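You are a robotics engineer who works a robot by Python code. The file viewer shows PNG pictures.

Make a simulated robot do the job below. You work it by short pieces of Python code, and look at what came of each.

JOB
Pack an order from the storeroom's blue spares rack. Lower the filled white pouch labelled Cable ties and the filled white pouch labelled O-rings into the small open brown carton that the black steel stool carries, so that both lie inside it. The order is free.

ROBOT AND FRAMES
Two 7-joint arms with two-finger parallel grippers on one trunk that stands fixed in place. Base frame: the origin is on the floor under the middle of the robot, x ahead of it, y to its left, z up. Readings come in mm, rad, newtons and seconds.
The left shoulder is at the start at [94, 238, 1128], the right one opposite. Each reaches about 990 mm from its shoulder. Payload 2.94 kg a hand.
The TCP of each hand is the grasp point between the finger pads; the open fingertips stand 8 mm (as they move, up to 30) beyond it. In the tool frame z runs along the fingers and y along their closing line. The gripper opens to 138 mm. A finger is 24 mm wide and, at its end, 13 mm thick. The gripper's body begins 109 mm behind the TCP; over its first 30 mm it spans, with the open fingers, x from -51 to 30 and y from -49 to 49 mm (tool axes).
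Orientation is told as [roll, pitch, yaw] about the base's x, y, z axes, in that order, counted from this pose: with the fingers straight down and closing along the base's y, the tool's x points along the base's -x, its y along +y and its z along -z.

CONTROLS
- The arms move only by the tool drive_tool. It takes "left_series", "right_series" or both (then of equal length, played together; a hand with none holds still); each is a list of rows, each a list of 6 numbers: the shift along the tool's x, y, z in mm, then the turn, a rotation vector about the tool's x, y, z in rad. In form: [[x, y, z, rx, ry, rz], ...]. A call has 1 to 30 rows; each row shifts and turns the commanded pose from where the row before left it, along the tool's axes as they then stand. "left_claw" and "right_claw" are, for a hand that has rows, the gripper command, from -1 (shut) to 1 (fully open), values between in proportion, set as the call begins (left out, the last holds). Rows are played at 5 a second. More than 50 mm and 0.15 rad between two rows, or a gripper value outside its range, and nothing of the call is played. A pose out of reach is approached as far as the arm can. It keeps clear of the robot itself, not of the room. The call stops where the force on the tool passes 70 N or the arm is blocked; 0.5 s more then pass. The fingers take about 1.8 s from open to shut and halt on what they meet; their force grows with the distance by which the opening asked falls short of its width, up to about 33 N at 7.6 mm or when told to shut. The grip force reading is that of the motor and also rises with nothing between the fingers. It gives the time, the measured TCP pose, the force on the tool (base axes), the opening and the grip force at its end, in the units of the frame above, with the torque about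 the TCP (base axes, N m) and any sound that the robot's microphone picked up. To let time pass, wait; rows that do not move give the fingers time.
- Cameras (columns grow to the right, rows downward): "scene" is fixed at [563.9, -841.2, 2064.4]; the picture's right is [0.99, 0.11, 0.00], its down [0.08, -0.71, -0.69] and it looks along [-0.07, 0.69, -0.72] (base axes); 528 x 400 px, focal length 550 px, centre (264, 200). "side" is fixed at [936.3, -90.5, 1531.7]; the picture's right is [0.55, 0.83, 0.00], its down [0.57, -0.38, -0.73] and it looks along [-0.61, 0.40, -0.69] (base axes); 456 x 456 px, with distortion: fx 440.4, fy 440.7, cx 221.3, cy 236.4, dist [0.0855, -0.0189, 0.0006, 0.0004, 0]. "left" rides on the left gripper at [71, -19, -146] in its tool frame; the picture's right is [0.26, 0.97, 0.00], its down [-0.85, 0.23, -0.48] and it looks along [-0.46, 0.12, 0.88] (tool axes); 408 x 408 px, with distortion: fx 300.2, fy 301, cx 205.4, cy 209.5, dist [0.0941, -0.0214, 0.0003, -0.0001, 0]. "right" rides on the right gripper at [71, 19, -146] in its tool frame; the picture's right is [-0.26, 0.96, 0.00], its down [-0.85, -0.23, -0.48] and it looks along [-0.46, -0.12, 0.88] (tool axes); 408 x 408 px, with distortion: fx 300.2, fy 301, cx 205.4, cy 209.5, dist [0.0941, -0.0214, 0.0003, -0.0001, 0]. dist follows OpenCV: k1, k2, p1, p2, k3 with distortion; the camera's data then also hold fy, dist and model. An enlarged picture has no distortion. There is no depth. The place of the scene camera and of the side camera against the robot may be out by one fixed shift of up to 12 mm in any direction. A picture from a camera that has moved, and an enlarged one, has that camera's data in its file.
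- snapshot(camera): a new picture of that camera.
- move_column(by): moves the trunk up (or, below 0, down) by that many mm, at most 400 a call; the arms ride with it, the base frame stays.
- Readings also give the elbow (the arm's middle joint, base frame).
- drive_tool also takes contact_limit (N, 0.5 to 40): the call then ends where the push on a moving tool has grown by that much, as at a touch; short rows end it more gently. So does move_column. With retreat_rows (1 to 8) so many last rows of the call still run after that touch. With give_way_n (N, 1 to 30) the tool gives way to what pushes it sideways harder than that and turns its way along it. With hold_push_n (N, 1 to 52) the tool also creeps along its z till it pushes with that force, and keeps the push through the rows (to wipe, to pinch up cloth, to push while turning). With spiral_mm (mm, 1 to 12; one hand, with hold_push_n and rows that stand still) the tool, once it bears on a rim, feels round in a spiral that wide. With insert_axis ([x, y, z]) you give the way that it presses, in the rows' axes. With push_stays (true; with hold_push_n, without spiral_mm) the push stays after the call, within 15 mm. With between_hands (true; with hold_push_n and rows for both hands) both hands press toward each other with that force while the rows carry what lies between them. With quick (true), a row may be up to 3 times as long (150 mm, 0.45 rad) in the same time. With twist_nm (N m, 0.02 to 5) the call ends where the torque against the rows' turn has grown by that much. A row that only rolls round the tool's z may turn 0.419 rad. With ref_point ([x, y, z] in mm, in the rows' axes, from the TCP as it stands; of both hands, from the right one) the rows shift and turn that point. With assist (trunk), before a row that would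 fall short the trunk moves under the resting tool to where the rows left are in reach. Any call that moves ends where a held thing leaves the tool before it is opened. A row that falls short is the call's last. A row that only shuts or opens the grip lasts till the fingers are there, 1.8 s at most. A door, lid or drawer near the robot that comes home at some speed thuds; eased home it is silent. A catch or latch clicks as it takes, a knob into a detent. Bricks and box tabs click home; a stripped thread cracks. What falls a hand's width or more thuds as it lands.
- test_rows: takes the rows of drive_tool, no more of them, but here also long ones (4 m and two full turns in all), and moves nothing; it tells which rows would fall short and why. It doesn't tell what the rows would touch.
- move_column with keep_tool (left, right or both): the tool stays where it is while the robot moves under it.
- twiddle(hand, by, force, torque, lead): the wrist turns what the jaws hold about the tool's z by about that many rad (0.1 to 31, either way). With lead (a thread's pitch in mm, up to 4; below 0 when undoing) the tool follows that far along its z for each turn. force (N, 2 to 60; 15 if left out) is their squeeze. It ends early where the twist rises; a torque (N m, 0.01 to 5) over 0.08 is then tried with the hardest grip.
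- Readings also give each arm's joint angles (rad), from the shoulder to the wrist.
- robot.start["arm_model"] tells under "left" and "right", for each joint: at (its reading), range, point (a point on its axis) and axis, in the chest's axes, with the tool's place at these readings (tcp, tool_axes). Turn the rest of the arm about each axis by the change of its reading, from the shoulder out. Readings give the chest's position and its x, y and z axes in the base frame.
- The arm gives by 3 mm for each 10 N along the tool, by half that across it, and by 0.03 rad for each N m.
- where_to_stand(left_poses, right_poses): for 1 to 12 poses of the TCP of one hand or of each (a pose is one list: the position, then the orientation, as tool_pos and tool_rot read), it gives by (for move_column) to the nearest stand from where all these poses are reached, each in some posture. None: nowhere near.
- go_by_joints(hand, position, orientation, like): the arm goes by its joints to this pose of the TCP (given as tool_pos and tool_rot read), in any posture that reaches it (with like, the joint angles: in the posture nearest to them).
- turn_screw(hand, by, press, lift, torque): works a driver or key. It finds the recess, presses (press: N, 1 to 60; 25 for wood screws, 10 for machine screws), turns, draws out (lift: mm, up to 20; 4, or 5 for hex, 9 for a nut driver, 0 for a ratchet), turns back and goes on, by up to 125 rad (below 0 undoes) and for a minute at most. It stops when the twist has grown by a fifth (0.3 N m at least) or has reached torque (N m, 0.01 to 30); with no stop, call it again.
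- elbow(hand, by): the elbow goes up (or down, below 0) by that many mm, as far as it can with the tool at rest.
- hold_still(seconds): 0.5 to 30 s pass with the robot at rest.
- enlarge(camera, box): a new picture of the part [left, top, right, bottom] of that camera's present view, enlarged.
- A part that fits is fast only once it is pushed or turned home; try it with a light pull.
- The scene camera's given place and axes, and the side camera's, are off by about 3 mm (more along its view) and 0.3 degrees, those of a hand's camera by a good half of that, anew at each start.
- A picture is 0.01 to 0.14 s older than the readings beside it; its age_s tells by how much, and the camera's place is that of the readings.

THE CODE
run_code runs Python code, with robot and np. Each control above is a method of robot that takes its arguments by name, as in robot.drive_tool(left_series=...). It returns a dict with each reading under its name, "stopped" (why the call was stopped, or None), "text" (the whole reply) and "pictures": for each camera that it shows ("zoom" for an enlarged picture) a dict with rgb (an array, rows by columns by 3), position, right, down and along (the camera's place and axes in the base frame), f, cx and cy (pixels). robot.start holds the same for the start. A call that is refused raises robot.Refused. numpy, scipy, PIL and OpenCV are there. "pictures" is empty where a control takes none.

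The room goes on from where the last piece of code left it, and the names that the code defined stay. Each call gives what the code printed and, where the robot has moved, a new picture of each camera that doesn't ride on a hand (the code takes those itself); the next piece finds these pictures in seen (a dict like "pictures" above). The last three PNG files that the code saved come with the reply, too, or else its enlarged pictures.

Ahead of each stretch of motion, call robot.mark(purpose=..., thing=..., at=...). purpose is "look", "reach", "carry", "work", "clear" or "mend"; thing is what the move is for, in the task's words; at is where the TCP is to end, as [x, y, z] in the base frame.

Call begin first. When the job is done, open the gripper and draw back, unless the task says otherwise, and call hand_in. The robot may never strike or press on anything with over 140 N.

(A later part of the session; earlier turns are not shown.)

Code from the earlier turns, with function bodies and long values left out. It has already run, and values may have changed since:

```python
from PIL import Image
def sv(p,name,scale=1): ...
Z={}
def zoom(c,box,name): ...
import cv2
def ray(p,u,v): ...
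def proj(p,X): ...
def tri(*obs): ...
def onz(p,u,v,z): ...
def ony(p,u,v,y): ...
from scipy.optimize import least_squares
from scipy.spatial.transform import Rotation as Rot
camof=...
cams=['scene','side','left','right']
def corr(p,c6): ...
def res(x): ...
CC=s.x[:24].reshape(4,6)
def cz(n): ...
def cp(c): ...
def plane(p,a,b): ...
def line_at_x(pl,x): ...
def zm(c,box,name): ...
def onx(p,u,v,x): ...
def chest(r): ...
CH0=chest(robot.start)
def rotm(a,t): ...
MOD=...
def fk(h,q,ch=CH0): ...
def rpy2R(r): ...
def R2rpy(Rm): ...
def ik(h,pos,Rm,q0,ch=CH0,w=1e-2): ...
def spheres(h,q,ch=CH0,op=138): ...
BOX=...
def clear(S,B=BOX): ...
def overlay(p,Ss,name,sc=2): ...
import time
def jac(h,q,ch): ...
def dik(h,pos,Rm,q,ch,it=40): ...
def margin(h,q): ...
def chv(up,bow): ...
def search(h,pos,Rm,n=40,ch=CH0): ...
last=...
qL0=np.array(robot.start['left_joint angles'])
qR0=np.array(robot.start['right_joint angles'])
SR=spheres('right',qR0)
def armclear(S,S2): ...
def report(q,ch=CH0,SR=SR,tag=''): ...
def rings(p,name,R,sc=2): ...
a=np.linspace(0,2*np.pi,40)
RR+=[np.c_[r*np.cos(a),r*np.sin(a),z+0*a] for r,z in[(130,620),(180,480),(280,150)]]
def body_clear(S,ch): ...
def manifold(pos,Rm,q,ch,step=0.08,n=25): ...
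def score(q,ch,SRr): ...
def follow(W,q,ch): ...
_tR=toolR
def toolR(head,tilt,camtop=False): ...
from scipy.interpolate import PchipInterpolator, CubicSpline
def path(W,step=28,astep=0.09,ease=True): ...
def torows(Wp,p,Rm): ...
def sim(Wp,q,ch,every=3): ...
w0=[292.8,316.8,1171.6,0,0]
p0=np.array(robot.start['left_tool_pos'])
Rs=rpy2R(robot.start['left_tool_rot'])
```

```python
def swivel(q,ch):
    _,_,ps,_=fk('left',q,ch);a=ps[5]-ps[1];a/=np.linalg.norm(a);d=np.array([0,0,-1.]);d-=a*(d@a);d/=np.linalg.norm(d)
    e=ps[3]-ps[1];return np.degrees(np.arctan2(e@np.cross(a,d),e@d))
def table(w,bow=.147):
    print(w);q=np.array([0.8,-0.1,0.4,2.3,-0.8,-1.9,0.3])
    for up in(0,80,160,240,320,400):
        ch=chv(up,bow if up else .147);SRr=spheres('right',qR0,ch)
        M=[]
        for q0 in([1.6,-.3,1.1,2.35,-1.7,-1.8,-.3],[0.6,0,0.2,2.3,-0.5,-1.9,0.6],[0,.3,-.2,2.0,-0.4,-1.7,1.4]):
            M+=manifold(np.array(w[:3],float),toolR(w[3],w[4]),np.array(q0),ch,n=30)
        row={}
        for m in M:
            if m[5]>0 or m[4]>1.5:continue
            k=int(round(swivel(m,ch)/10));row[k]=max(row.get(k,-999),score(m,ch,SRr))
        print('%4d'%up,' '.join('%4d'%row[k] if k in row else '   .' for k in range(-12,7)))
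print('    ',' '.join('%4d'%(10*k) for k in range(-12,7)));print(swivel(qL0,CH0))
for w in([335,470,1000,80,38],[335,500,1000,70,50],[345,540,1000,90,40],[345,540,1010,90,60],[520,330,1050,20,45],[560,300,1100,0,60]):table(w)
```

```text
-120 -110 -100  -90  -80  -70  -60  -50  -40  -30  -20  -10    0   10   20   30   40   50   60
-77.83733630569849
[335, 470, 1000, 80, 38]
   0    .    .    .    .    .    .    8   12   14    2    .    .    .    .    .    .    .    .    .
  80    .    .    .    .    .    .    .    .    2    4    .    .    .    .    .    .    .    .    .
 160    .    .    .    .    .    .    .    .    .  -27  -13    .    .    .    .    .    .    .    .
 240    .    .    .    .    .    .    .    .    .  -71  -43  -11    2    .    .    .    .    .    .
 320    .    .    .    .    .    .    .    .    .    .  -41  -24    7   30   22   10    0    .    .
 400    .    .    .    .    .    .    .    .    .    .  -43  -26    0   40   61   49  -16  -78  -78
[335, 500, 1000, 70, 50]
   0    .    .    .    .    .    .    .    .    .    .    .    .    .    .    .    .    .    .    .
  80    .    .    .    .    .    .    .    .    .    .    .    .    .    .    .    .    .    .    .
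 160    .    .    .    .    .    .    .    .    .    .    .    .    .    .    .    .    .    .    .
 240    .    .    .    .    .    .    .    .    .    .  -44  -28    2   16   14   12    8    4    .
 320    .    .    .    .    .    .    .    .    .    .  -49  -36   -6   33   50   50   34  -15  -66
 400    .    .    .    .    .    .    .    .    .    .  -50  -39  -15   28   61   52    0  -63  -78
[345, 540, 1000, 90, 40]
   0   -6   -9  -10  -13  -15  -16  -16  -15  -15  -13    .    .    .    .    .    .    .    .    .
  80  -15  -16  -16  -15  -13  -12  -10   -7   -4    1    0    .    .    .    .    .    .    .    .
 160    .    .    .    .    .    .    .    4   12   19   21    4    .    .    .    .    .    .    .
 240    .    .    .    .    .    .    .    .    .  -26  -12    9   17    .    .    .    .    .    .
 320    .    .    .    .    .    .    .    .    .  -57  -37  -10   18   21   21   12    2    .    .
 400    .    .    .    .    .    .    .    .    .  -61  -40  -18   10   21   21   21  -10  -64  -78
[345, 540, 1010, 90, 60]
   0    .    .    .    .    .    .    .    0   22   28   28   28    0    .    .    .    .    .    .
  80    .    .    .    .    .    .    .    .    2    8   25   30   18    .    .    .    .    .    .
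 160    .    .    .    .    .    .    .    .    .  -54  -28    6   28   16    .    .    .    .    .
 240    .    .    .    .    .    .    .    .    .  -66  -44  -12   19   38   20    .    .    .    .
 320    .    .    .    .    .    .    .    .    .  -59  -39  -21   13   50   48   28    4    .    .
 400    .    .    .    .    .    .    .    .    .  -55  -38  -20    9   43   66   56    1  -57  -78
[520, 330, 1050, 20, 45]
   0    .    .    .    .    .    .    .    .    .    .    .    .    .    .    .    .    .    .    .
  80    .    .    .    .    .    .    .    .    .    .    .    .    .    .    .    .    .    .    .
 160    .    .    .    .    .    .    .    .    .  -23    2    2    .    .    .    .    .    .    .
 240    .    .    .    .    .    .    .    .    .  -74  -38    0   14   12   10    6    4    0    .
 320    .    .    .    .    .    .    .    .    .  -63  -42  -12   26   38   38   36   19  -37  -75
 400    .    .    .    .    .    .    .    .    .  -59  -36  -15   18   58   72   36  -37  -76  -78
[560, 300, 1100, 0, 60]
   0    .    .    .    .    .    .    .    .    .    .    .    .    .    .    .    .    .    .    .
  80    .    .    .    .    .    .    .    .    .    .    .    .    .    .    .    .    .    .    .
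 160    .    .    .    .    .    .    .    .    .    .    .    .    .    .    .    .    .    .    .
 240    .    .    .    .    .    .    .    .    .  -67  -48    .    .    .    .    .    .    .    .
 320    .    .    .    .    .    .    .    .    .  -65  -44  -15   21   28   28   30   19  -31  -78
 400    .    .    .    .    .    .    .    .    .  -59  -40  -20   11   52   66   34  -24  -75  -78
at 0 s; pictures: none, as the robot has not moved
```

```python
BLO=np.array([b[0] for b in BOX.values()],float);BHI=np.array([b[1] for b in BOX.values()],float)
CR=np.array([s[0] for s in SR]);rR=np.array([s[1] for s in SR])
def pen(q,ch,k=1.0):
    S=spheres('left',q,ch);C=np.array([s[0] for s in S]);r=np.array([s[1] for s in S])
    d=(np.linalg.norm(np.maximum(0,np.maximum(BLO[None]-C[:,None],C[:,None]-BHI[None])),axis=2)-r[:,None]).min(1)
    l=(C[7:]-ch[0])@ch[1];dz=np.maximum(0,np.maximum(l[:,2]-20,-280-l[:,2]));dr=np.maximum(0,np.hypot(l[:,0]+5,l[:,1])-150);db=np.hypot(dz,dr)-55-r[7:]
    da=(np.linalg.norm(C[:,None]-CR[None],axis=2)-r[:,None]-rR[None]).min(1)
    lo,hi=MOD['left']['rng'].T;m=np.minimum(q-lo,hi-q)
    return np.r_[np.maximum(0,45*k-d)/15,np.maximum(0,35*k-db)/15,np.maximum(0,40*k-da)/25,np.maximum(0,.15*k-m)*15]
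N=13
qe,_=dik('left',np.array([335,400,640.]),toolR(75,35),np.array([-0.2,0.24,-0.3,2.2,-0.5,-1.8,1.6]),CH0)
report(qe)
qm=np.array([1.0,-0.15,0.2,2.2,-0.7,-1.9,-0.5])
Q0=PchipInterpolator([0,.5,1],[qL0,qm,qe])(np.linspace(0,1,N+1))
cache={}
def info(q,i):
    key=(i,q.tobytes())
    if key not in cache:
        p,Rm,J=jac('left',q,CH0);cache[key]=(p,Rm,pen(q,CH0,min(1,i/3)))
    return cache[key]
def f(x):
    Q=np.vstack([qL0,x.reshape(N,7)]);I=[info(q,i) for i,q in enumerate(Q)];Pp=np.array([a[0] for a in I]);Rr=np.array([a[1] for a in I])
    r=[np.diff(Q,axis=0).ravel()*0.8,np.diff(Q,2,axis=0).ravel()*2,np.diff(Pp,axis=0).ravel()/90,np.diff(Pp,2,axis=0).ravel()/50,np.diff(Rr,axis=0).ravel()*1.5]
    r+=[a[2] for a in I[1:]]
    r+=[(Pp[-1]-[335,400,640])/2,(Rr[-1]-toolR(75,35)).ravel()*30]
    return np.concatenate(r)
t0=time.time();s=least_squares(f,Q0[1:].ravel(),max_nfev=60);print(time.time()-t0,s.cost)
QA=np.vstack([qL0,s.x.reshape(N,7)])
for q in QA:
    p,Rm,_,_=fk('left',q);report(q,tag=str(np.degrees(R2rpy(Rm)).round(0))+' sw%d'%swivel(q,CH0))
```

```text
[335. 400. 640.] [-0.2   0.26 -0.35  2.27 -0.51 -1.89  1.51] el [-28. 333. 744.] (46, 'finger', 'post') body 55 R 384 m 0.12
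4.450287342071533 4.810804396056864
[ 0. -0. -0.] sw-77 [ 292.  318. 1171.] [ 2.29 -0.21  1.33  2.12 -2.31 -2.01 -1.69] el [ 369.   21. 1262.] (8, 'finger', 'up') body 121 R 1 m -0.0
[22. -8. 11.] sw-44 [ 315.  346. 1152.] [ 1.91 -0.29  0.91  2.2  -2.13 -1.96 -1.52] el [ 402.   23. 1142.] (15, 'finger', 'up') body 81 R 41 m 0.05
[ 40. -19.  14.] sw-22 [ 337.  372. 1132.] [ 1.51 -0.31  0.53  2.28 -1.96 -1.91 -1.3 ] el [ 404.   49. 1016.] (29, 'finger', 'up') body 87 R 55 m 0.09
[ 55. -29.  11.] sw-10 [ 358.  391. 1107.] [ 1.13 -0.26  0.23  2.34 -1.81 -1.87 -1.02] el [369.  94. 900.] (54, 'finger', 'up') body 78 R 64 m 0.14
[ 66. -37.   6.] sw-3 [ 377.  399. 1074.] [ 0.8  -0.16 -0.01  2.36 -1.69 -1.86 -0.7 ] el [311. 150. 813.] (58, 'finger', 'post') body 53 R 66 m 0.15
[ 75. -44.  -1.] sw3 [ 392.  398. 1034.] [ 0.53 -0.03 -0.2   2.35 -1.61 -1.86 -0.35] el [239. 211. 757.] (50, 'finger', 'post') body 34 R 130 m 0.15
[ 80. -49.  -7.] sw6 [401. 389. 986.] [ 0.32  0.06 -0.35  2.3  -1.56 -1.86  0.  ] el [170. 254. 732.] (58, 'finger', 'post') body 34 R 201 m 0.15
[ 81. -55.  -9.] sw6 [405. 376. 932.] [ 0.18  0.11 -0.44  2.23 -1.54 -1.86  0.33] el [117. 273. 723.] (65, 'finger', 'mid') body 35 R 245 m 0.15
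[ 77. -60.  -6.] sw5 [404. 367. 875.] [ 0.08  0.13 -0.5   2.15 -1.5  -1.86  0.62] el [ 78. 281. 722.] (43, 'finger', 'mid') body 35 R 288 m 0.15
[ 62. -65.   8.] sw4 [399. 368. 820.] [ 0.01  0.14 -0.52  2.11 -1.4  -1.86  0.86] el [ 49. 286. 723.] (44, 'finger', 'mid') body 35 R 326 m 0.15
[ 38. -64.  30.] sw4 [391. 378. 770.] [-0.05  0.16 -0.51  2.12 -1.24 -1.86  1.05] el [ 27. 293. 726.] (76, 'finger', 'mid') body 34 R 344 m 0.15
[ 18. -57.  51.] sw5 [377. 388. 723.] [-0.1   0.16 -0.47  2.16 -1.04 -1.86  1.2 ] el [  8. 297. 729.] (65, 'finger', 'post') body 34 R 354 m 0.15
[  6. -47.  65.] sw6 [357. 395. 680.] [-0.15  0.16 -0.39  2.21 -0.82 -1.86  1.31] el [-11. 296. 733.] (53, 'finger', 'post') body 35 R 364 m 0.15
[  0. -35.  75.] sw9 [335. 400. 640.] [-0.21  0.15 -0.29  2.26 -0.58 -1.84  1.41] el [-32. 296. 738.] (46, 'finger', 'post') body 37 R 384 m 0.17
at 0 s; pictures: none, as the robot has not moved
```

```python
_sp=spheres
def spheres(h,q,ch=CH0,op=138):
    S=_sp(h,q,ch,op);p,Rm,_,_=fk(h,q,ch)
    for sg in(-1,1):S.append((p+Rm@np.array([0,sg*(op/2+6),-3]),12,'finger'))
    return S
def pen(q,ch,k=1.0,room=45):
    S=spheres('left',q,ch);C=np.array([s[0] for s in S]);r=np.array([s[1] for s in S])
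    d=(np.linalg.norm(np.maximum(0,np.maximum(BLO[None]-C[:,None],C[:,None]-BHI[None])),axis=2)-r[:,None]).min(1)
    l=(C[7:]-ch[0])@ch[1];dz=np.maximum(0,np.maximum(l[:,2]-20,-280-l[:,2]));dr=np.maximum(0,np.hypot(l[:,0]+5,l[:,1])-150);db=np.hypot(dz,dr)-55-r[7:]
    da=(np.linalg.norm(C[:,None]-CR[None],axis=2)-r[:,None]-rR[None]).min(1)
    lo,hi=MOD['left']['rng'].T;m=np.minimum(q-lo,hi-q)
    return np.r_[np.maximum(0,room*k-d)/15,np.maximum(0,45*k-db)/15,np.maximum(0,50*k-da)/25,np.maximum(0,.2*k-m)*15]
cache={}
def info(q,i):
    key=(i,q.tobytes())
    if key not in cache:
        p,Rm,J=jac('left',q,CH0);cache[key]=(p,Rm,pen(q,CH0,min(1,i/3),85 if i<N-1 else 50))
    return cache[key]
E1=np.array([335,400,660.]);RE1=toolR(75,42)
def f(x):
    Q=np.vstack([qL0,x.reshape(N,7)]);I=[info(q,i) for i,q in enumerate(Q)];Pp=np.array([a[0] for a in I]);Rr=np.array([a[1] for a in I])
    r=[np.diff(Q,axis=0).ravel()*0.8,np.diff(Q,2,axis=0).ravel()*2,np.diff(Pp,axis=0).ravel()/90,np.diff(Pp,2,axis=0).ravel()/50,np.diff(Rr,axis=0).ravel()*2.2]
    r+=[a[2] for a in I[1:]]
    r+=[(Pp[-1]-E1)/2,(Rr[-1]-RE1).ravel()*60]
    return np.concatenate(r)
s=least_squares(f,QA[1:].ravel(),max_nfev=60);print(s.cost)
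QA=np.vstack([qL0,s.x.reshape(N,7)])
for q in QA:
    p,Rm,_,_=fk('left',q);report(q,tag=str(Rm[:,2].round(2))+' sw%d'%swivel(q,CH0))
def rows_from(poses,p,Rm):
    rows=[];p=np.array(p,float)
    for p2,R2 in poses:
        rows.append([float(x) for x in np.r_[Rm.T@(p2-p),Rot.from_matrix(Rm.T@R2).as_rotvec()]]);p=np.array(p2,float);Rm=R2
    return rows
def easeu(n,e=0.12):
    u=np.linspace(0,1,n+1);um=(u[1:]+u[:-1])/2;v=np.minimum(1,np.minimum(um,1-um)/e+0.25);return (np.r_[0,np.cumsum(v)]/v.sum())[1:]
def orth(Rm): return Rot.from_matrix(Rm).as_matrix()
cs_=CubicSpline(np.linspace(0,1,N+1),QA)
poses1=[(fk('left',q)[0],orth(fk('left',q)[1])) for q in cs_(easeu(30))]
rows1=rows_from(poses1,p0,Rs);a=np.array(rows1);print(np.linalg.norm(a[:,:3],axis=1).max(),np.linalg.norm(a[:,3:],axis=1).max(),np.linalg.norm(a[:,3:],axis=1).sum())
print(robot.test_rows(left_series=rows1)['text'])
q=qL0
for i,(p,Rm) in enumerate(poses1):
    q,e=dik('left',p,Rm,q,CH0)
    if i%3==2:report(q,tag='e%d sw%d'%(e,swivel(q,CH0)))
```

```text
12.586405004698802
[ 0.  0. -1.] sw-77 [ 292.  318. 1171.] [ 2.29 -0.21  1.33  2.12 -2.31 -2.01 -1.69] el [ 369.   21. 1262.] (8, 'finger', 'up') body 121 R 1 m -0.0
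[ 0.02  0.51 -0.86] sw-31 [ 305.  341. 1147.] [ 1.77 -0.33  0.74  2.24 -2.15 -1.95 -1.51] el [ 401.   22. 1094.] (29, 'finger', 'up') body 73 R 43 m 0.06
[ 0.    0.84 -0.55] sw-6 [ 319.  354. 1128.] [ 1.23 -0.3   0.21  2.31 -2.03 -1.9  -1.21] el [377.  70. 932.] (52, 'finger', 'up') body 66 R 51 m 0.1
[ 0.04  0.97 -0.23] sw2 [ 341.  347. 1115.] [ 0.85 -0.22 -0.13  2.31 -1.97 -1.84 -0.88] el [315. 124. 827.] (77, 'finger', 'up') body 43 R 57 m 0.17
[0.11 0.99 0.01] sw9 [ 367.  332. 1102.] [ 0.64 -0.06 -0.35  2.27 -1.91 -1.84 -0.61] el [271. 189. 777.] (79, 'finger', 'post') body 40 R 112 m 0.17
[0.22 0.96 0.16] sw12 [ 389.  320. 1061.] [ 0.44  0.07 -0.5   2.24 -1.85 -1.82 -0.25] el [210. 245. 743.] (83, 'finger', 'post') body 43 R 161 m 0.19
[0.3  0.93 0.21] sw11 [ 404.  312. 1001.] [ 0.27  0.13 -0.58  2.16 -1.81 -1.81  0.15] el [149. 275. 728.] (96, 'finger', 'post') body 44 R 210 m 0.2
[0.35 0.91 0.21] sw8 [414. 306. 934.] [ 0.15  0.16 -0.62  2.04 -1.77 -1.81  0.54] el [103. 288. 723.] (97, 'upper', 'mid') body 44 R 265 m 0.2
[0.39 0.9  0.16] sw6 [422. 304. 868.] [ 0.08  0.17 -0.64  1.94 -1.7  -1.81  0.9 ] el [ 74. 293. 723.] (83, 'finger', 'mid') body 44 R 318 m 0.2
[ 0.43  0.9  -0.  ] sw5 [427. 315. 812.] [ 0.04  0.17 -0.65  1.93 -1.54 -1.81  1.19] el [ 57. 295. 723.] (82, 'finger', 'mid') body 44 R 350 m 0.2
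[ 0.42  0.89 -0.2 ] sw6 [428. 336. 773.] [ 0.01  0.19 -0.61  1.98 -1.34 -1.81  1.35] el [ 48. 300. 725.] (83, 'finger', 'post') body 43 R 360 m 0.2
[ 0.4   0.82 -0.41] sw7 [422. 355. 741.] [-0.02  0.2  -0.56  2.09 -1.12 -1.81  1.42] el [ 35. 308. 727.] (77, 'finger', 'carton') body 40 R 353 m 0.2
[ 0.33  0.74 -0.58] sw9 [391. 380. 699.] [-0.11  0.23 -0.49  2.17 -0.9  -1.82  1.44] el [  4. 320. 733.] (48, 'finger', 'post') body 41 R 363 m 0.19
[ 0.18  0.65 -0.74] sw10 [335. 400. 660.] [-0.2   0.2  -0.38  2.25 -0.7  -1.86  1.47] el [-32. 313. 741.] (36, 'finger', 'post') body 38 R 380 m 0.14
32.17146758551589 0.25123439242699963 3.6693004362335437
every row is in reach
e0 sw-39 [ 304.  340. 1149.] [ 1.87 -0.39  0.86  2.24 -2.18 -1.89 -1.47] el [ 385.   -0. 1117.] (28, 'finger', 'up') body 58 R 47 m 0.01
e0 sw-10 [ 325.  353. 1123.] [ 1.09 -0.4   0.14  2.32 -2.04 -1.77 -1.03] el [335.  50. 895.] (61, 'finger', 'up') body 36 R 54 m 0.0
e0 sw-1 [ 359.  336. 1107.] [ 0.64 -0.25 -0.24  2.28 -1.98 -1.69 -0.62] el [254. 124. 786.] (81, 'finger', 'post') body -9 R 97 m 0.15
e0 sw4 [ 391.  319. 1056.] [ 0.35 -0.03 -0.46  2.23 -1.89 -1.69 -0.16] el [176. 215. 735.] (84, 'finger', 'post') body 7 R 166 m 0.28
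e0 sw7 [409. 309. 968.] [ 0.18  0.11 -0.58  2.11 -1.81 -1.76  0.36] el [114. 271. 723.] (102, 'finger', 'post') body 34 R 237 m 0.24
e0 sw7 [421. 303. 875.] [ 0.09  0.17 -0.64  1.95 -1.71 -1.81  0.87] el [ 77. 293. 723.] (84, 'finger', 'mid') body 44 R 313 m 0.19
e0 sw4 [427. 321. 799.] [ 0.01  0.16 -0.62  1.94 -1.5  -1.78  1.24] el [ 49. 290. 723.] (88, 'finger', 'mid') body 38 R 355 m 0.22
e0 sw1 [426. 349. 752.] [-0.05  0.12 -0.53  2.05 -1.24 -1.72  1.37] el [ 27. 279. 724.] (80, 'finger', 'post') body 27 R 356 m 0.28
e0 sw0 [387. 382. 696.] [-0.15  0.1  -0.41  2.17 -0.97 -1.7   1.35] el [-13. 274. 731.] (46, 'finger', 'post') body 21 R 364 m 0.3
e0 sw0 [335. 400. 660.] [-0.23  0.05 -0.29  2.24 -0.8  -1.76  1.33] el [-39. 257. 737.] (36, 'finger', 'post') body 8 R 380 m 0.25
at 0 s; pictures: scene, side
```

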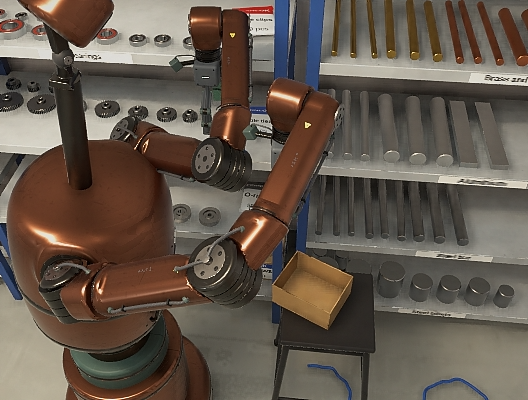

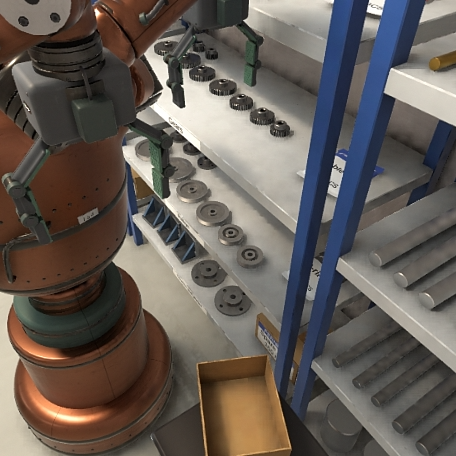

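```python
QB=QA.copy()
PAR=dict(body=25,m=.08,arm=40)
def pen(q,ch,k=1.0,room=45):
    S=spheres('left',q,ch);C=np.array([s[0] for s in S]);r=np.array([s[1] for s in S])
    d=(np.linalg.norm(np.maximum(0,np.maximum(BLO[None]-C[:,None],C[:,None]-BHI[None])),axis=2)-r[:,None]).min(1)
    l=(C[7:]-ch[0])@ch[1];dz=np.maximum(0,np.maximum(l[:,2]-20,-280-l[:,2]));dr=np.maximum(0,np.hypot(l[:,0]+5,l[:,1])-150);db=np.hypot(dz,dr)-55-r[7:]
    da=(np.linalg.norm(C[:,None]-CR[None],axis=2)-r[:,None]-rR[None]).min(1)
    lo,hi=MOD['left']['rng'].T;m=np.minimum(q-lo,hi-q)
    return np.r_[np.maximum(0,room*k-d)/10,np.maximum(0,PAR['body']*k-db)/10,np.maximum(0,PAR['arm']*k-da)/25,np.maximum(0,PAR['m']*k-m)*40]
def info(q,i):
    key=(i,q.tobytes())
    if key not in cache:
        p,Rm,J=jac('left',q,CH0);cache[key]=(p,Rm,pen(q,CH0,min(1,i/3),65 if i<N-1 else 45))
    return cache[key]
E1=np.array([330,400,655.]);RE1=toolR(75,40)
def f(x):
    Q=np.vstack([qL0,x.reshape(N,7)]);I=[info(q,i) for i,q in enumerate(Q)];Pp=np.array([a[0] for a in I]);Rr=np.array([a[1] for a in I])
    r=[np.diff(Q,axis=0).ravel()*0.8,np.diff(Q,2,axis=0).ravel()*3,np.diff(Pp,axis=0).ravel()/60,np.diff(Pp,2,axis=0).ravel()/40,np.diff(Rr,axis=0).ravel()*4]
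    r+=[a[2] for a in I[1:]]
    r+=[(Pp[-1]-E1)/2,(Rr[-1]-RE1).ravel()*100]
    return np.concatenate(r)
cache={}
s=least_squares(f,QB[1:].ravel(),max_nfev=100);print(s.cost)
QA=np.vstack([qL0,s.x.reshape(N,7)])
for q in QA:
    p,Rm,_,_=fk('left',q);report(q,tag=str(Rm[:,2].round(2))+' sw%d'%swivel(q,CH0))
for QQ in(QA,QB):
    cs_=CubicSpline(np.linspace(0,1,N+1),QQ)
    ps_=[(fk('left',q)[0],orth(fk('left',q)[1])) for q in cs_(easeu(26))]
    rw=rows_from(ps_,p0,Rs);a=np.array(rw);print(np.linalg.norm(a[:,:3],axis=1).sum(),np.linalg.norm(a[:,3:],axis=1).sum())
    for sg in(1,-1):print(sg,robot.test_rows(left_series=rw+[[0,0,0,0,0,sg*1.0]]*4)['text'])
```

```text
15.046656005261788
[ 0.  0. -1.] sw-77 [ 292.  318. 1171.] [ 2.29 -0.21  1.33  2.12 -2.31 -2.01 -1.69] el [ 369.   21. 1262.] (8, 'finger', 'up') body 121 R 1 m -0.0
[ 0.14  0.2  -0.97] sw-62 [ 322.  343. 1131.] [ 2.04 -0.26  1.11  2.23 -2.08 -1.98 -1.59] el [ 398.   25. 1184.] (21, 'finger', 'up') body 95 R 34 m 0.03
[ 0.24  0.42 -0.88] sw-46 [ 350.  370. 1101.] [ 1.76 -0.3   0.87  2.33 -1.87 -1.95 -1.43] el [ 410.   34. 1093.] (43, 'finger', 'up') body 83 R 41 m 0.05
[ 0.3   0.6  -0.74] sw-31 [ 375.  388. 1080.] [ 1.44 -0.33  0.59  2.4  -1.68 -1.93 -1.17] el [396.  51. 991.] (65, 'finger', 'up') body 84 R 79 m 0.07
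[ 0.34  0.72 -0.6 ] sw-18 [ 399.  385. 1058.] [ 1.08 -0.32  0.26  2.43 -1.55 -1.93 -0.82] el [352.  79. 889.] (64, 'finger', 'post') body 60 R 89 m 0.08
[ 0.38  0.81 -0.45] sw-6 [ 416.  375. 1032.] [ 0.74 -0.21 -0.07  2.43 -1.46 -1.93 -0.42] el [289. 136. 803.] (67, 'finger', 'post') body 28 R 91 m 0.08
[ 0.42  0.86 -0.3 ] sw3 [427. 358. 997.] [ 0.48 -0.04 -0.35  2.39 -1.42 -1.93  0.01] el [220. 209. 750.] (63, 'finger', 'post') body 22 R 154 m 0.08
[ 0.44  0.86 -0.25] sw6 [434. 331. 947.] [ 0.32  0.04 -0.51  2.3  -1.41 -1.93  0.37] el [166. 242. 731.] (64, 'finger', 'mid') body 24 R 199 m 0.08
[ 0.44  0.86 -0.26] sw5 [436. 311. 890.] [ 0.22  0.07 -0.6   2.2  -1.39 -1.93  0.68] el [126. 255. 723.] (61, 'finger', 'mid') body 24 R 239 m 0.08
[ 0.41  0.85 -0.33] sw4 [430. 317. 834.] [ 0.13  0.1  -0.6   2.15 -1.3  -1.93  0.92] el [ 94. 266. 721.] (64, 'finger', 'mid') body 24 R 281 m 0.08
[ 0.36  0.83 -0.43] sw3 [415. 336. 784.] [ 0.05  0.12 -0.57  2.15 -1.18 -1.93  1.09] el [ 64. 277. 721.] (91, 'finger', 'mid') body 24 R 306 m 0.08
[ 0.29  0.78 -0.55] sw3 [391. 357. 738.] [-0.03  0.14 -0.52  2.19 -1.03 -1.92  1.23] el [ 32. 287. 724.] (69, 'finger', 'carton') body 25 R 326 m 0.08
[ 0.23  0.71 -0.67] sw5 [361. 379. 695.] [-0.12  0.16 -0.45  2.23 -0.86 -1.9   1.35] el [ -2. 297. 731.] (47, 'finger', 'post') body 28 R 350 m 0.11
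[ 0.17  0.62 -0.77] sw9 [330. 400. 655.] [-0.22  0.19 -0.36  2.27 -0.67 -1.86  1.46] el [-37. 309. 741.] (40, 'finger', 'post') body 36 R 382 m 0.15
647.8964792554592 2.3691259464732357
1 left hand would fall short: row 9, 10 (row 9: the arm would meet the robot's body; short by 12.0 mm and 0.07 rad; another posture of the arm reaches the last pose; with assist the robot looks for a place from which the rows are in reach)
-1 left hand would fall short: row 9, 10, 28, 29, 30 (row 9: the arm would meet the robot's body; short by 12.0 mm and 0.07 rad; another posture of the arm reaches the last pose; with assist the robot looks for a place from which the rows are in reach)
637.9915577091159 3.667850186129411
1 every row is in reach
-1 left hand would fall short: row 28, 29, 30 (row 28: the arm would meet the robot's body; short by 0.0 mm and 0.227 rad; another posture of the arm reaches the last pose; with assist the robot looks for a place from which the rows are in reach)
at 0 s; pictures: scene, side
```

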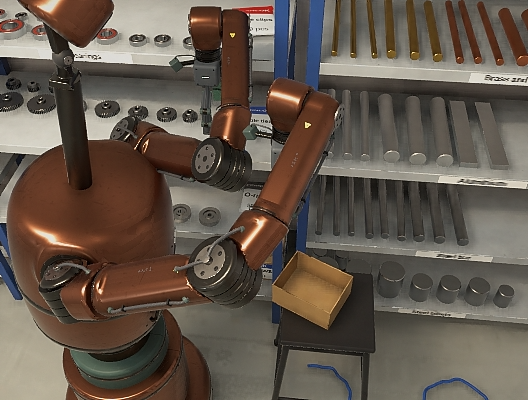

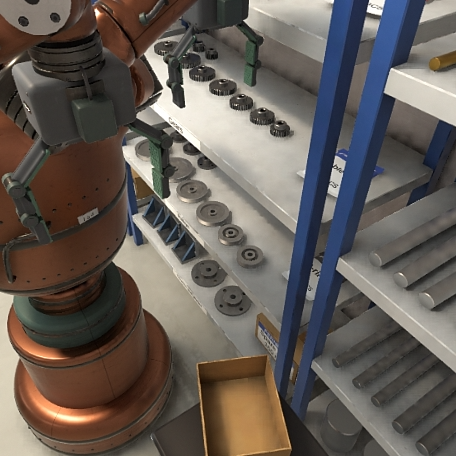

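```python
def arc(QQ,n=30):
    c=CubicSpline(np.linspace(0,1,N+1),QQ);u=np.linspace(0,1,200);Qd=c(u);F=[fk('left',q) for q in Qd]
    Pp=np.array([a[0] for a in F]);Rr=np.array([a[1] for a in F])
    L=np.sqrt((np.linalg.norm(np.diff(Pp,axis=0),axis=1)/35)**2+(np.linalg.norm(np.diff(Rr,axis=0),axis=(1,2))/1.414/0.15)**2+(np.abs(np.diff(Qd,axis=0)).max(1)/0.25)**2)
    s=np.r_[0,np.cumsum(L)];uu=np.interp(easeu(n,.1)*s[-1],s,u)
    return [(fk('left',q)[0],orth(fk('left',q)[1])) for q in c(uu)],c(uu)
for b in(0,.15,.3,.45,.6,.8):
    ps_,Qs=arc(QA*(1-b)+QB*b);rw=rows_from(ps_,p0,Rs);a=np.array(rw)
    print(b,np.linalg.norm(a[:,:3],axis=1).max().round(),np.linalg.norm(a[:,3:],axis=1).max().round(3),np.linalg.norm(a[:,3:],axis=1).sum().round(2),[clear(spheres('left',q))[0] for q in Qs],robot.test_rows(left_series=rw)['text'])
```

```text
0 29.0 0.113 2.37 [7, 10, 17, 26, 35, 43, 52, 61, 68, 64, 64, 66, 66, 64, 63, 65, 66, 58, 60, 62, 63, 72, 87, 87, 71, 61, 48, 40, 39, 40] left hand would fall short: row 11 (row 11: the arm would meet the robot's body; short by 10.0 mm and 0.052 rad; another posture of the arm reaches the last pose; with assist the robot looks for a place from which the rows are in reach)
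0.15 29.0 0.119 2.52 [8, 9, 13, 19, 26, 34, 42, 51, 63, 58, 57, 60, 64, 69, 69, 71, 72, 61, 61, 63, 63, 72, 88, 87, 72, 61, 48, 39, 38, 39] left hand would fall short: row 11 (row 11: the arm would meet the robot's body; short by 14.0 mm and 0.087 rad; another posture of the arm reaches the last pose; with assist the robot looks for a place from which the rows are in reach)
0.3 29.0 0.128 2.7 [8, 9, 12, 16, 21, 28, 35, 44, 56, 56, 54, 56, 61, 67, 75, 77, 78, 66, 63, 64, 64, 73, 88, 87, 74, 61, 47, 37, 37, 39] left hand would fall short: row 11 (row 11: the arm would meet the robot's body; short by 17.0 mm and 0.105 rad; another posture of the arm reaches the last pose; with assist the robot looks for a place from which the rows are in reach)
0.45 30.0 0.136 2.89 [8, 9, 12, 15, 20, 26, 34, 43, 56, 58, 54, 55, 60, 67, 75, 84, 85, 71, 66, 67, 66, 74, 88, 87, 75, 61, 47, 36, 36, 38] every row is in reach
0.6 31.0 0.143 3.1 [9, 10, 13, 17, 22, 29, 38, 48, 56, 64, 57, 57, 62, 69, 77, 85, 93, 77, 71, 70, 68, 76, 87, 88, 76, 62, 47, 35, 35, 38] every row is in reach
0.8 33.0 0.153 3.38 [9, 12, 16, 22, 29, 35, 41, 49, 59, 71, 67, 65, 68, 75, 83, 90, 98, 87, 78, 75, 72, 79, 86, 84, 78, 63, 48, 34, 33, 37] every row is in reach
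at 0 s; pictures: scene, side
```

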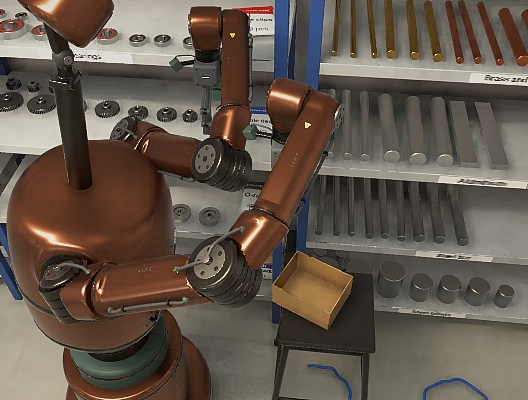

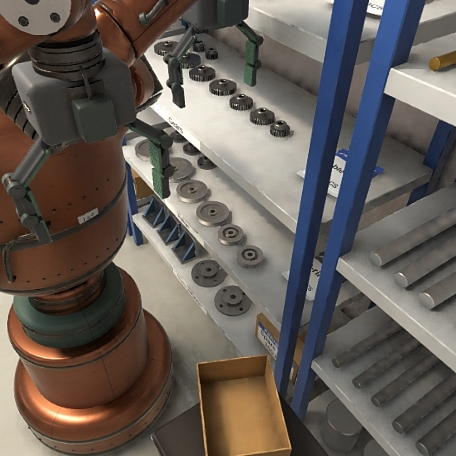

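```python
ps_,Qs=arc(QA*.45+QB*.55)
bump=np.interp(np.arange(30),[-1,2,5,9],[0,1,1,0])
ps_=[(p+b*np.array([0,-7,-10.]),Rm) for (p,Rm),b in zip(ps_,bump)]
# end exactly on the entry pose
endw=np.clip((np.arange(30)-22)/7,0,1);dp=np.array([326,398,658.])-ps_[-1][0];dr=Rot.from_matrix(toolR(75,41)@ps_[-1][1].T).as_rotvec()
ps_=[(p+w*dp,Rot.from_rotvec(w*dr).as_matrix()@Rm) for (p,Rm),w in zip(ps_,endw)]
rw=rows_from(ps_,p0,Rs);a=np.array(rw)
print(np.linalg.norm(a[:,3:],axis=1).max(),[clear(spheres('left',dik('left',p,Rm,q,CH0)[0]))[0] for (p,Rm),q in zip(ps_,Qs)])
t=robot.test_rows(left_series=rw)['text'];print(t)
def show(r):
    global last
    last=r
    for k in('stopped','time','left_tool_pos','left_tool_rot','left_force','left_moment','left_grip_width','left_gripper_force','left_joint angles','left_elbow','chest position'):print(k,r.get(k))
    ex=[k for k in r if k not in robot.start];print({k:r[k] for k in ex})
    ch=chest(r);report(np.array(r['left_joint angles']),ch,spheres('right',r['right_joint angles'],ch))
if t.startswith('every'):
    robot.mark(purpose='reach',thing='white pouch labelled O-rings',at=[370,600,572])
    r=robot.drive_tool(left_series=rw,left_claw=1);show(r)
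    CMD=ps_[-1];WC=np.array([326,398,658,75,41.])
    H1=robot.snapshot(camera='left')['pictures']['left'];sv(H1,'a.png',2)
```

```text
0.14078288579509204 [12, 16, 23, 27, 32, 39, 45, 52, 60, 62, 56, 56, 61, 68, 76, 85, 91, 75, 69, 69, 67, 75, 87, 88, 76, 63, 48, 39, 40, 44]
every row is in reach
stopped None
time 6.7
left_tool_pos [324.2, 399.0, 658.4]
left_tool_rot [0.0, -0.718, 1.308]
left_force [-0.3, 0.1, 0.6]
left_moment [-0.02, 0.04, 0.02]
left_grip_width 138.1
left_gripper_force 0.0
left_joint angles [-0.269, -0.058, -0.241, 2.253, -0.838, -1.679, 1.246]
left_elbow [-48.2, 218.6, 744.4]
chest position [52.8, 0.7, 1098.6]
{"left joints allow a turn about the tool's z of": [4.712, 0.0]}
 [324. 399. 658.] [-0.27 -0.06 -0.24  2.25 -0.84 -1.68  1.25] el [-50. 219. 741.] (45, 'finger', 'post') body -18 R 365 m 0.26
at 7 s; pictures: scene, side, a.png
```

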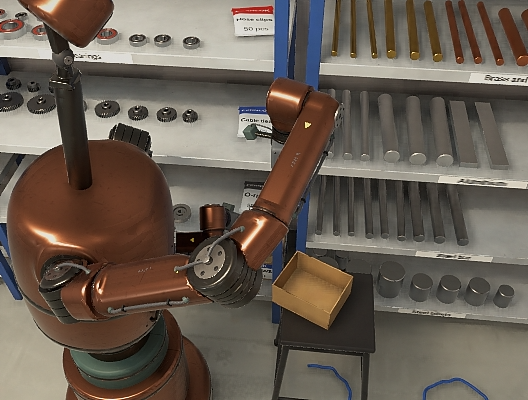

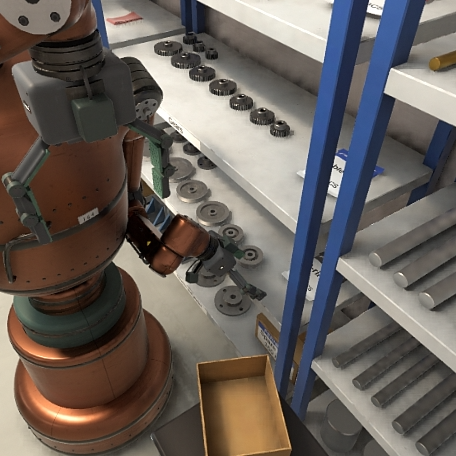

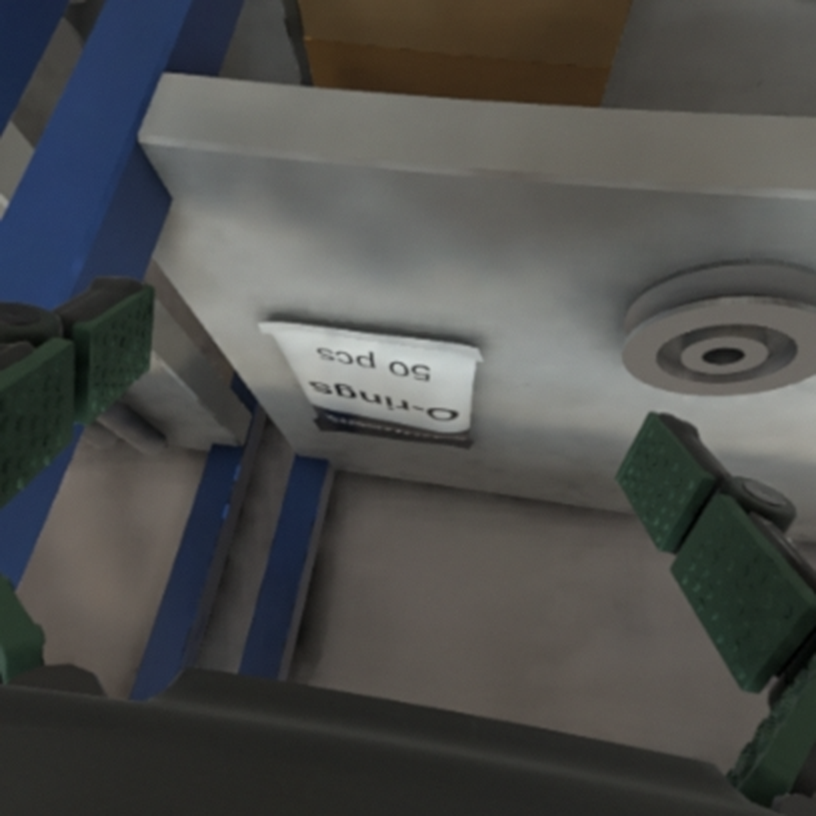

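```python
zm('left',[120,130,250,260],'h1');zm('scene',[228,170,288,220],'h2');zm('scene',[228,98,288,148],'h3')
Z['H1']=H1;camof['H1']='left'
```

```text
at 7 s; pictures: h1.png, h2.png, h3.png
```

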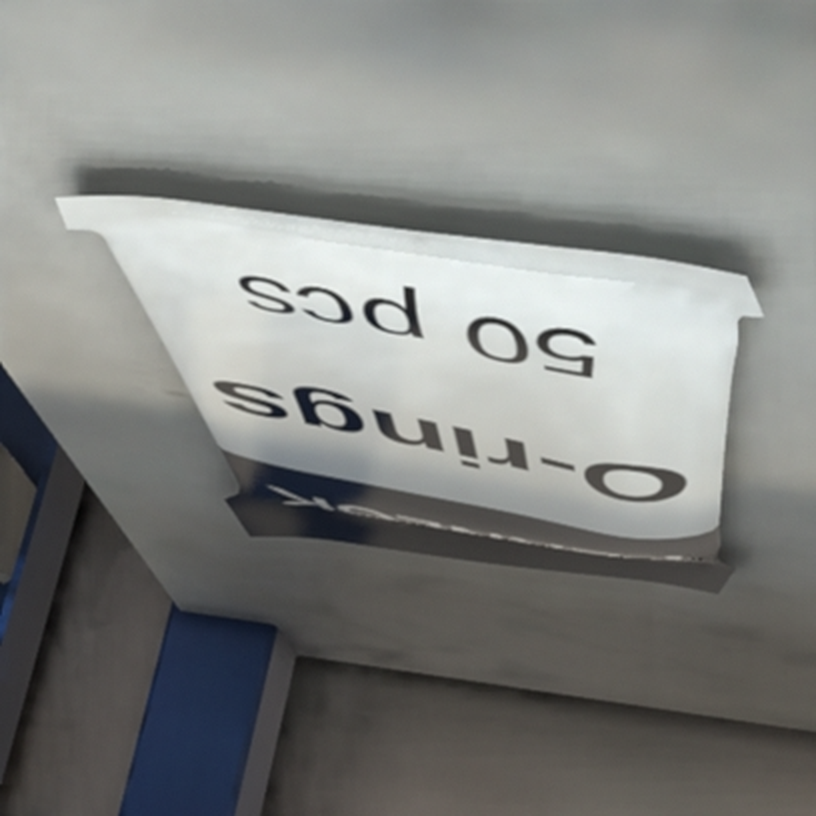

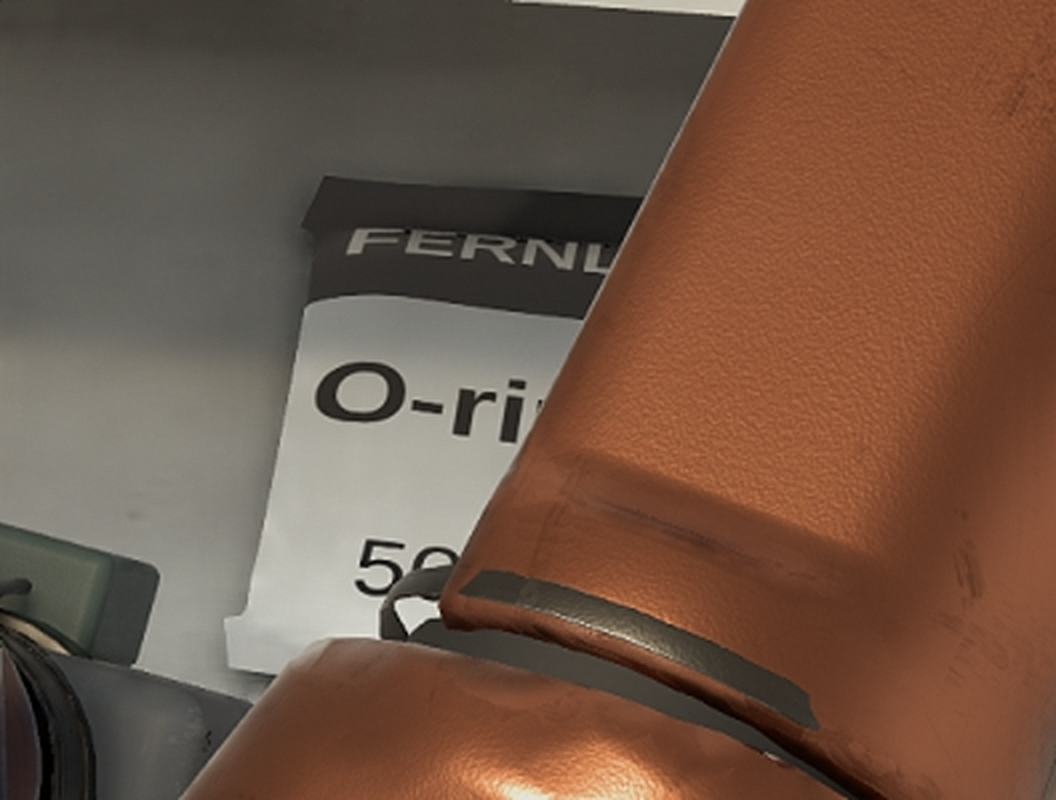

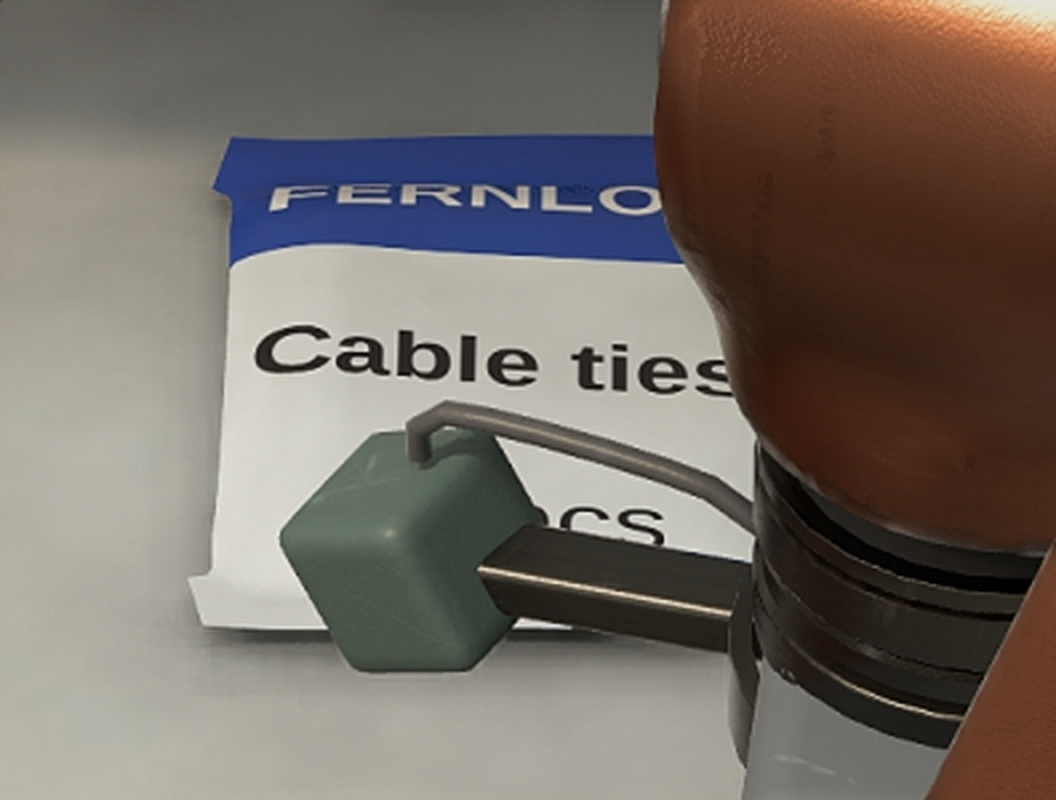

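```python
def cz(n): return Z[n] if (camof[n]=='left' and n not in('z4','cl','p1')) else corr(Z[n],CC[cams.index(camof[n])])
def T2(*o): return tri(*[(cz(n),u/k,v/k) for n,u,v,k in o])
print('fl',T2(('h1',747,276,2),('h2',228,668,2),('z8',83,195,1)),T2(('h1',747,276,2),('z8',83,195,1)))
print('fl2',T2(('h1',764,317,2),('h2',223,617,2),('z8',103,181,1)))
print('fr',T2(('h1',55,198,2),('z8',224,333,1)));print('fr2',T2(('h1',68,229,2),('z8',247,328,1)))
print('bl',T2(('h1',720,593,2),('h2',324,176,2),('z8',303,84,1)));print('bl2',T2(('h1',735,567,2),('h2',301,226,2),('z8',276,91,1)))
print('band L',T2(('h1',719,528,2),('h2',305,307,2)))
print('dash',T2(('h1',558,464,2),('h2',428,406,2),('z8',241,170,1)))
print('idot',T2(('h1',470,465,2),('h2',518,385,2)))
print('O',T2(('h1',635,483,2),('h2',360,393,2)))
print('5',T2(('h1',592,376,2),('h2',367,541,2)));print('s',T2(('h1',265,295,2),('z8',232,273,1)))
for z in(560,565,570):
    print(z,[onz(cz('h1'),u/2,v/2,z)[:2] for u,v in[(738,325),(728,420),(719,528),(104,237),(160,340),(222,448)]])
print('shelf',[onz(H1,u/2,v/2,558) for u,v in[(140,140),(500,173),(810,196),(172,200),(297,455)]])
pl=[plane(H1,(70,70),(405,98)),plane(cz('z2'),(0,108),(170,320))];print(line_at_x(pl,370))
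print('CT fl',T2(('p1',230,109,2),('h3',203,626,2),('z1',57,205,1)))
print('CT bl',T2(('z7',199,129,1),('h3',233,137,2)),T2(('z7',173,138,1),('h3',212,189,2)))
print('CT C',T2(('p1',733,290,2),('h3',293,350,2)))
print([onz(cz('h3'),u/2,v/2,924) for u,v in[(230,265),(222,420),(212,570)]])
```

```text
fl (array([311.7, 520.5, 575.3]), [1.5, 2.4, 1.1]) (array([313.1, 520.7, 576. ]), [0.1, 0.1])
fl2 (array([308.2, 538.3, 573. ]), [1.7, 2.6, 1.0])
fr (array([430.2, 522.3, 575.7]), [0.7, 0.7])
fr2 (array([433. , 536.6, 573.4]), [1.1, 1.1])
bl (array([311.3, 689.2, 570.6]), [1.5, 2.5, 1.1])
bl2 (array([307.9, 671.2, 570.6]), [2.0, 2.3, 0.8])
band L (array([312.7, 638.1, 574.6]), [1.5, 1.5])
dash (array([346.9, 607.5, 576.4]), [1.1, 1.9, 1.0])
idot (array([366.3, 615. , 577.1]), [0.8, 0.8])
O (array([330.3, 605.1, 580.2]), [1.3, 1.3])
5 (array([337.9, 557.2, 580.3]), [0.9, 0.9])
s (array([400.4, 554.8, 573.1]), [0.2, 0.2])
560 [array([314.7, 569. ]), array([315. , 612.1]), array([315. , 674.6]), array([437.6, 565.7]), array([437.4, 609.6]), array([436.3, 667.4])]
565 [array([314.4, 559.3]), array([314.8, 601.1]), array([314.7, 661.6]), array([433.6, 556.1]), array([433.4, 598.7]), array([432.3, 654.6])]
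570 [array([314.2, 549.5]), array([314.5, 590.1]), array([314.4, 648.7]), array([429.5, 546.4]), array([429.4, 587.7]), array([428.3, 641.9])]
shelf [array([450.4, 425. , 558. ]), array([312.3, 423.3, 558. ]), array([210. , 424.2, 558. ]), array([452.4, 456.8, 558. ]), array([484.9, 818.9, 558. ])]
[388.6 592.5]
CT fl (array([319.1, 518.2, 930.5]), [0.9, 1.3, 0.7])
CT bl (array([299.7, 686.7, 926.7]), [0.3, 0.3]) (array([297.5, 669.6, 925.6]), [0.0, 0.0])
CT C (array([324.9, 601.8, 937. ]), [0.2, 0.2])
[array([304.8, 645.8, 924. ]), array([310.6, 593.2, 924. ]), array([315.6, 544.2, 924. ])]
at 7 s; pictures: none, as the robot has not moved
```

```python
BOX['low']=([-600,419,524],[478,830,560]);BOX['up']=([-600,419,1244],[478,830,1280])
def cyl(a,b,r,n=24):
    d=(b-a)/np.linalg.norm(b-a);u=np.cross(d,[.3,.5,.8]);u/=np.linalg.norm(u);v=np.cross(d,u);t=np.linspace(0,2*np.pi,n)
    return [a+(b-a)*s+r*(np.outer(np.cos(t),u)+np.outer(np.sin(t),v)) for s in np.linspace(0,1,5)]
def wristrings(q,ch):
    p,Rm,ps,axs=fk('left',q,ch);a=axs[5]*np.sign((ps[4]-ps[5])@axs[5]);return cyl(ps[5]-38*a,ps[5]+100*a,43)
def wclear(q,ch):
    return clear([(c,0,'w') for c in np.vstack(wristrings(q,ch))])
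qc=np.array(last['left_joint angles']);chc=chest(last)
zm('side',[120,170,280,330],'w1');rings(cz('w1'),'w1.png',wristrings(qc,chc))
for hd,tl in((90,35),(87,35),(84,35),(87,30)):
    Wp=path([WC,[335,490,635,82,38],[368,575,612,hd,tl],[372,598,574,hd,tl]]);q=qc;o=[]
    for w in Wp:
        q,e=dik('left',w[:3],toolR(w[3],w[4]),q,chc);o.append(clear(spheres('left',q,chc))[0])
    print(hd,tl,o,wclear(q,chc));report(q)
    print(robot.test_rows(left_series=torows(Wp,*CMD))['text'])
```

```text
90 35 [39, 32, 26, 21, 19, 18, 5, 6, 7, 3, 2] (13, 'w', 'post')
 [372. 598. 574.] [ 0.02  0.15  0.28  1.81 -0.41 -1.57  1.29] el [ 55. 313. 726.] (2, 'wrist', 'post') body 56 R 385 m 0.44
every row is in reach
87 35 [39, 32, 26, 21, 19, 17, 5, 6, 15, 11, 4] (21, 'w', 'post')
 [372. 598. 574.] [-0.01  0.16  0.27  1.83 -0.39 -1.54  1.26] el [ 46. 316. 727.] (5, 'finger', 'low') body 57 R 385 m 0.47
every row is in reach
84 35 [39, 32, 25, 21, 20, 17, 4, 6, 18, 14, 4] (29, 'w', 'post')
 [372. 598. 574.] [-0.03  0.17  0.26  1.85 -0.37 -1.52  1.23] el [ 36. 319. 729.] (5, 'finger', 'low') body 59 R 385 m 0.49
every row is in reach
87 30 [39, 32, 26, 21, 19, 10, -8, -6, 6, 4, 5] (9, 'w', 'post')
 [372. 598. 574.] [ 0.02  0.16  0.33  1.85 -0.3  -1.59  1.2 ] el [ 55. 320. 727.] (4, 'wrist', 'post') body 62 R 385 m 0.41
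every row is in reach
at 7 s; pictures: scene, side, w1.png
```

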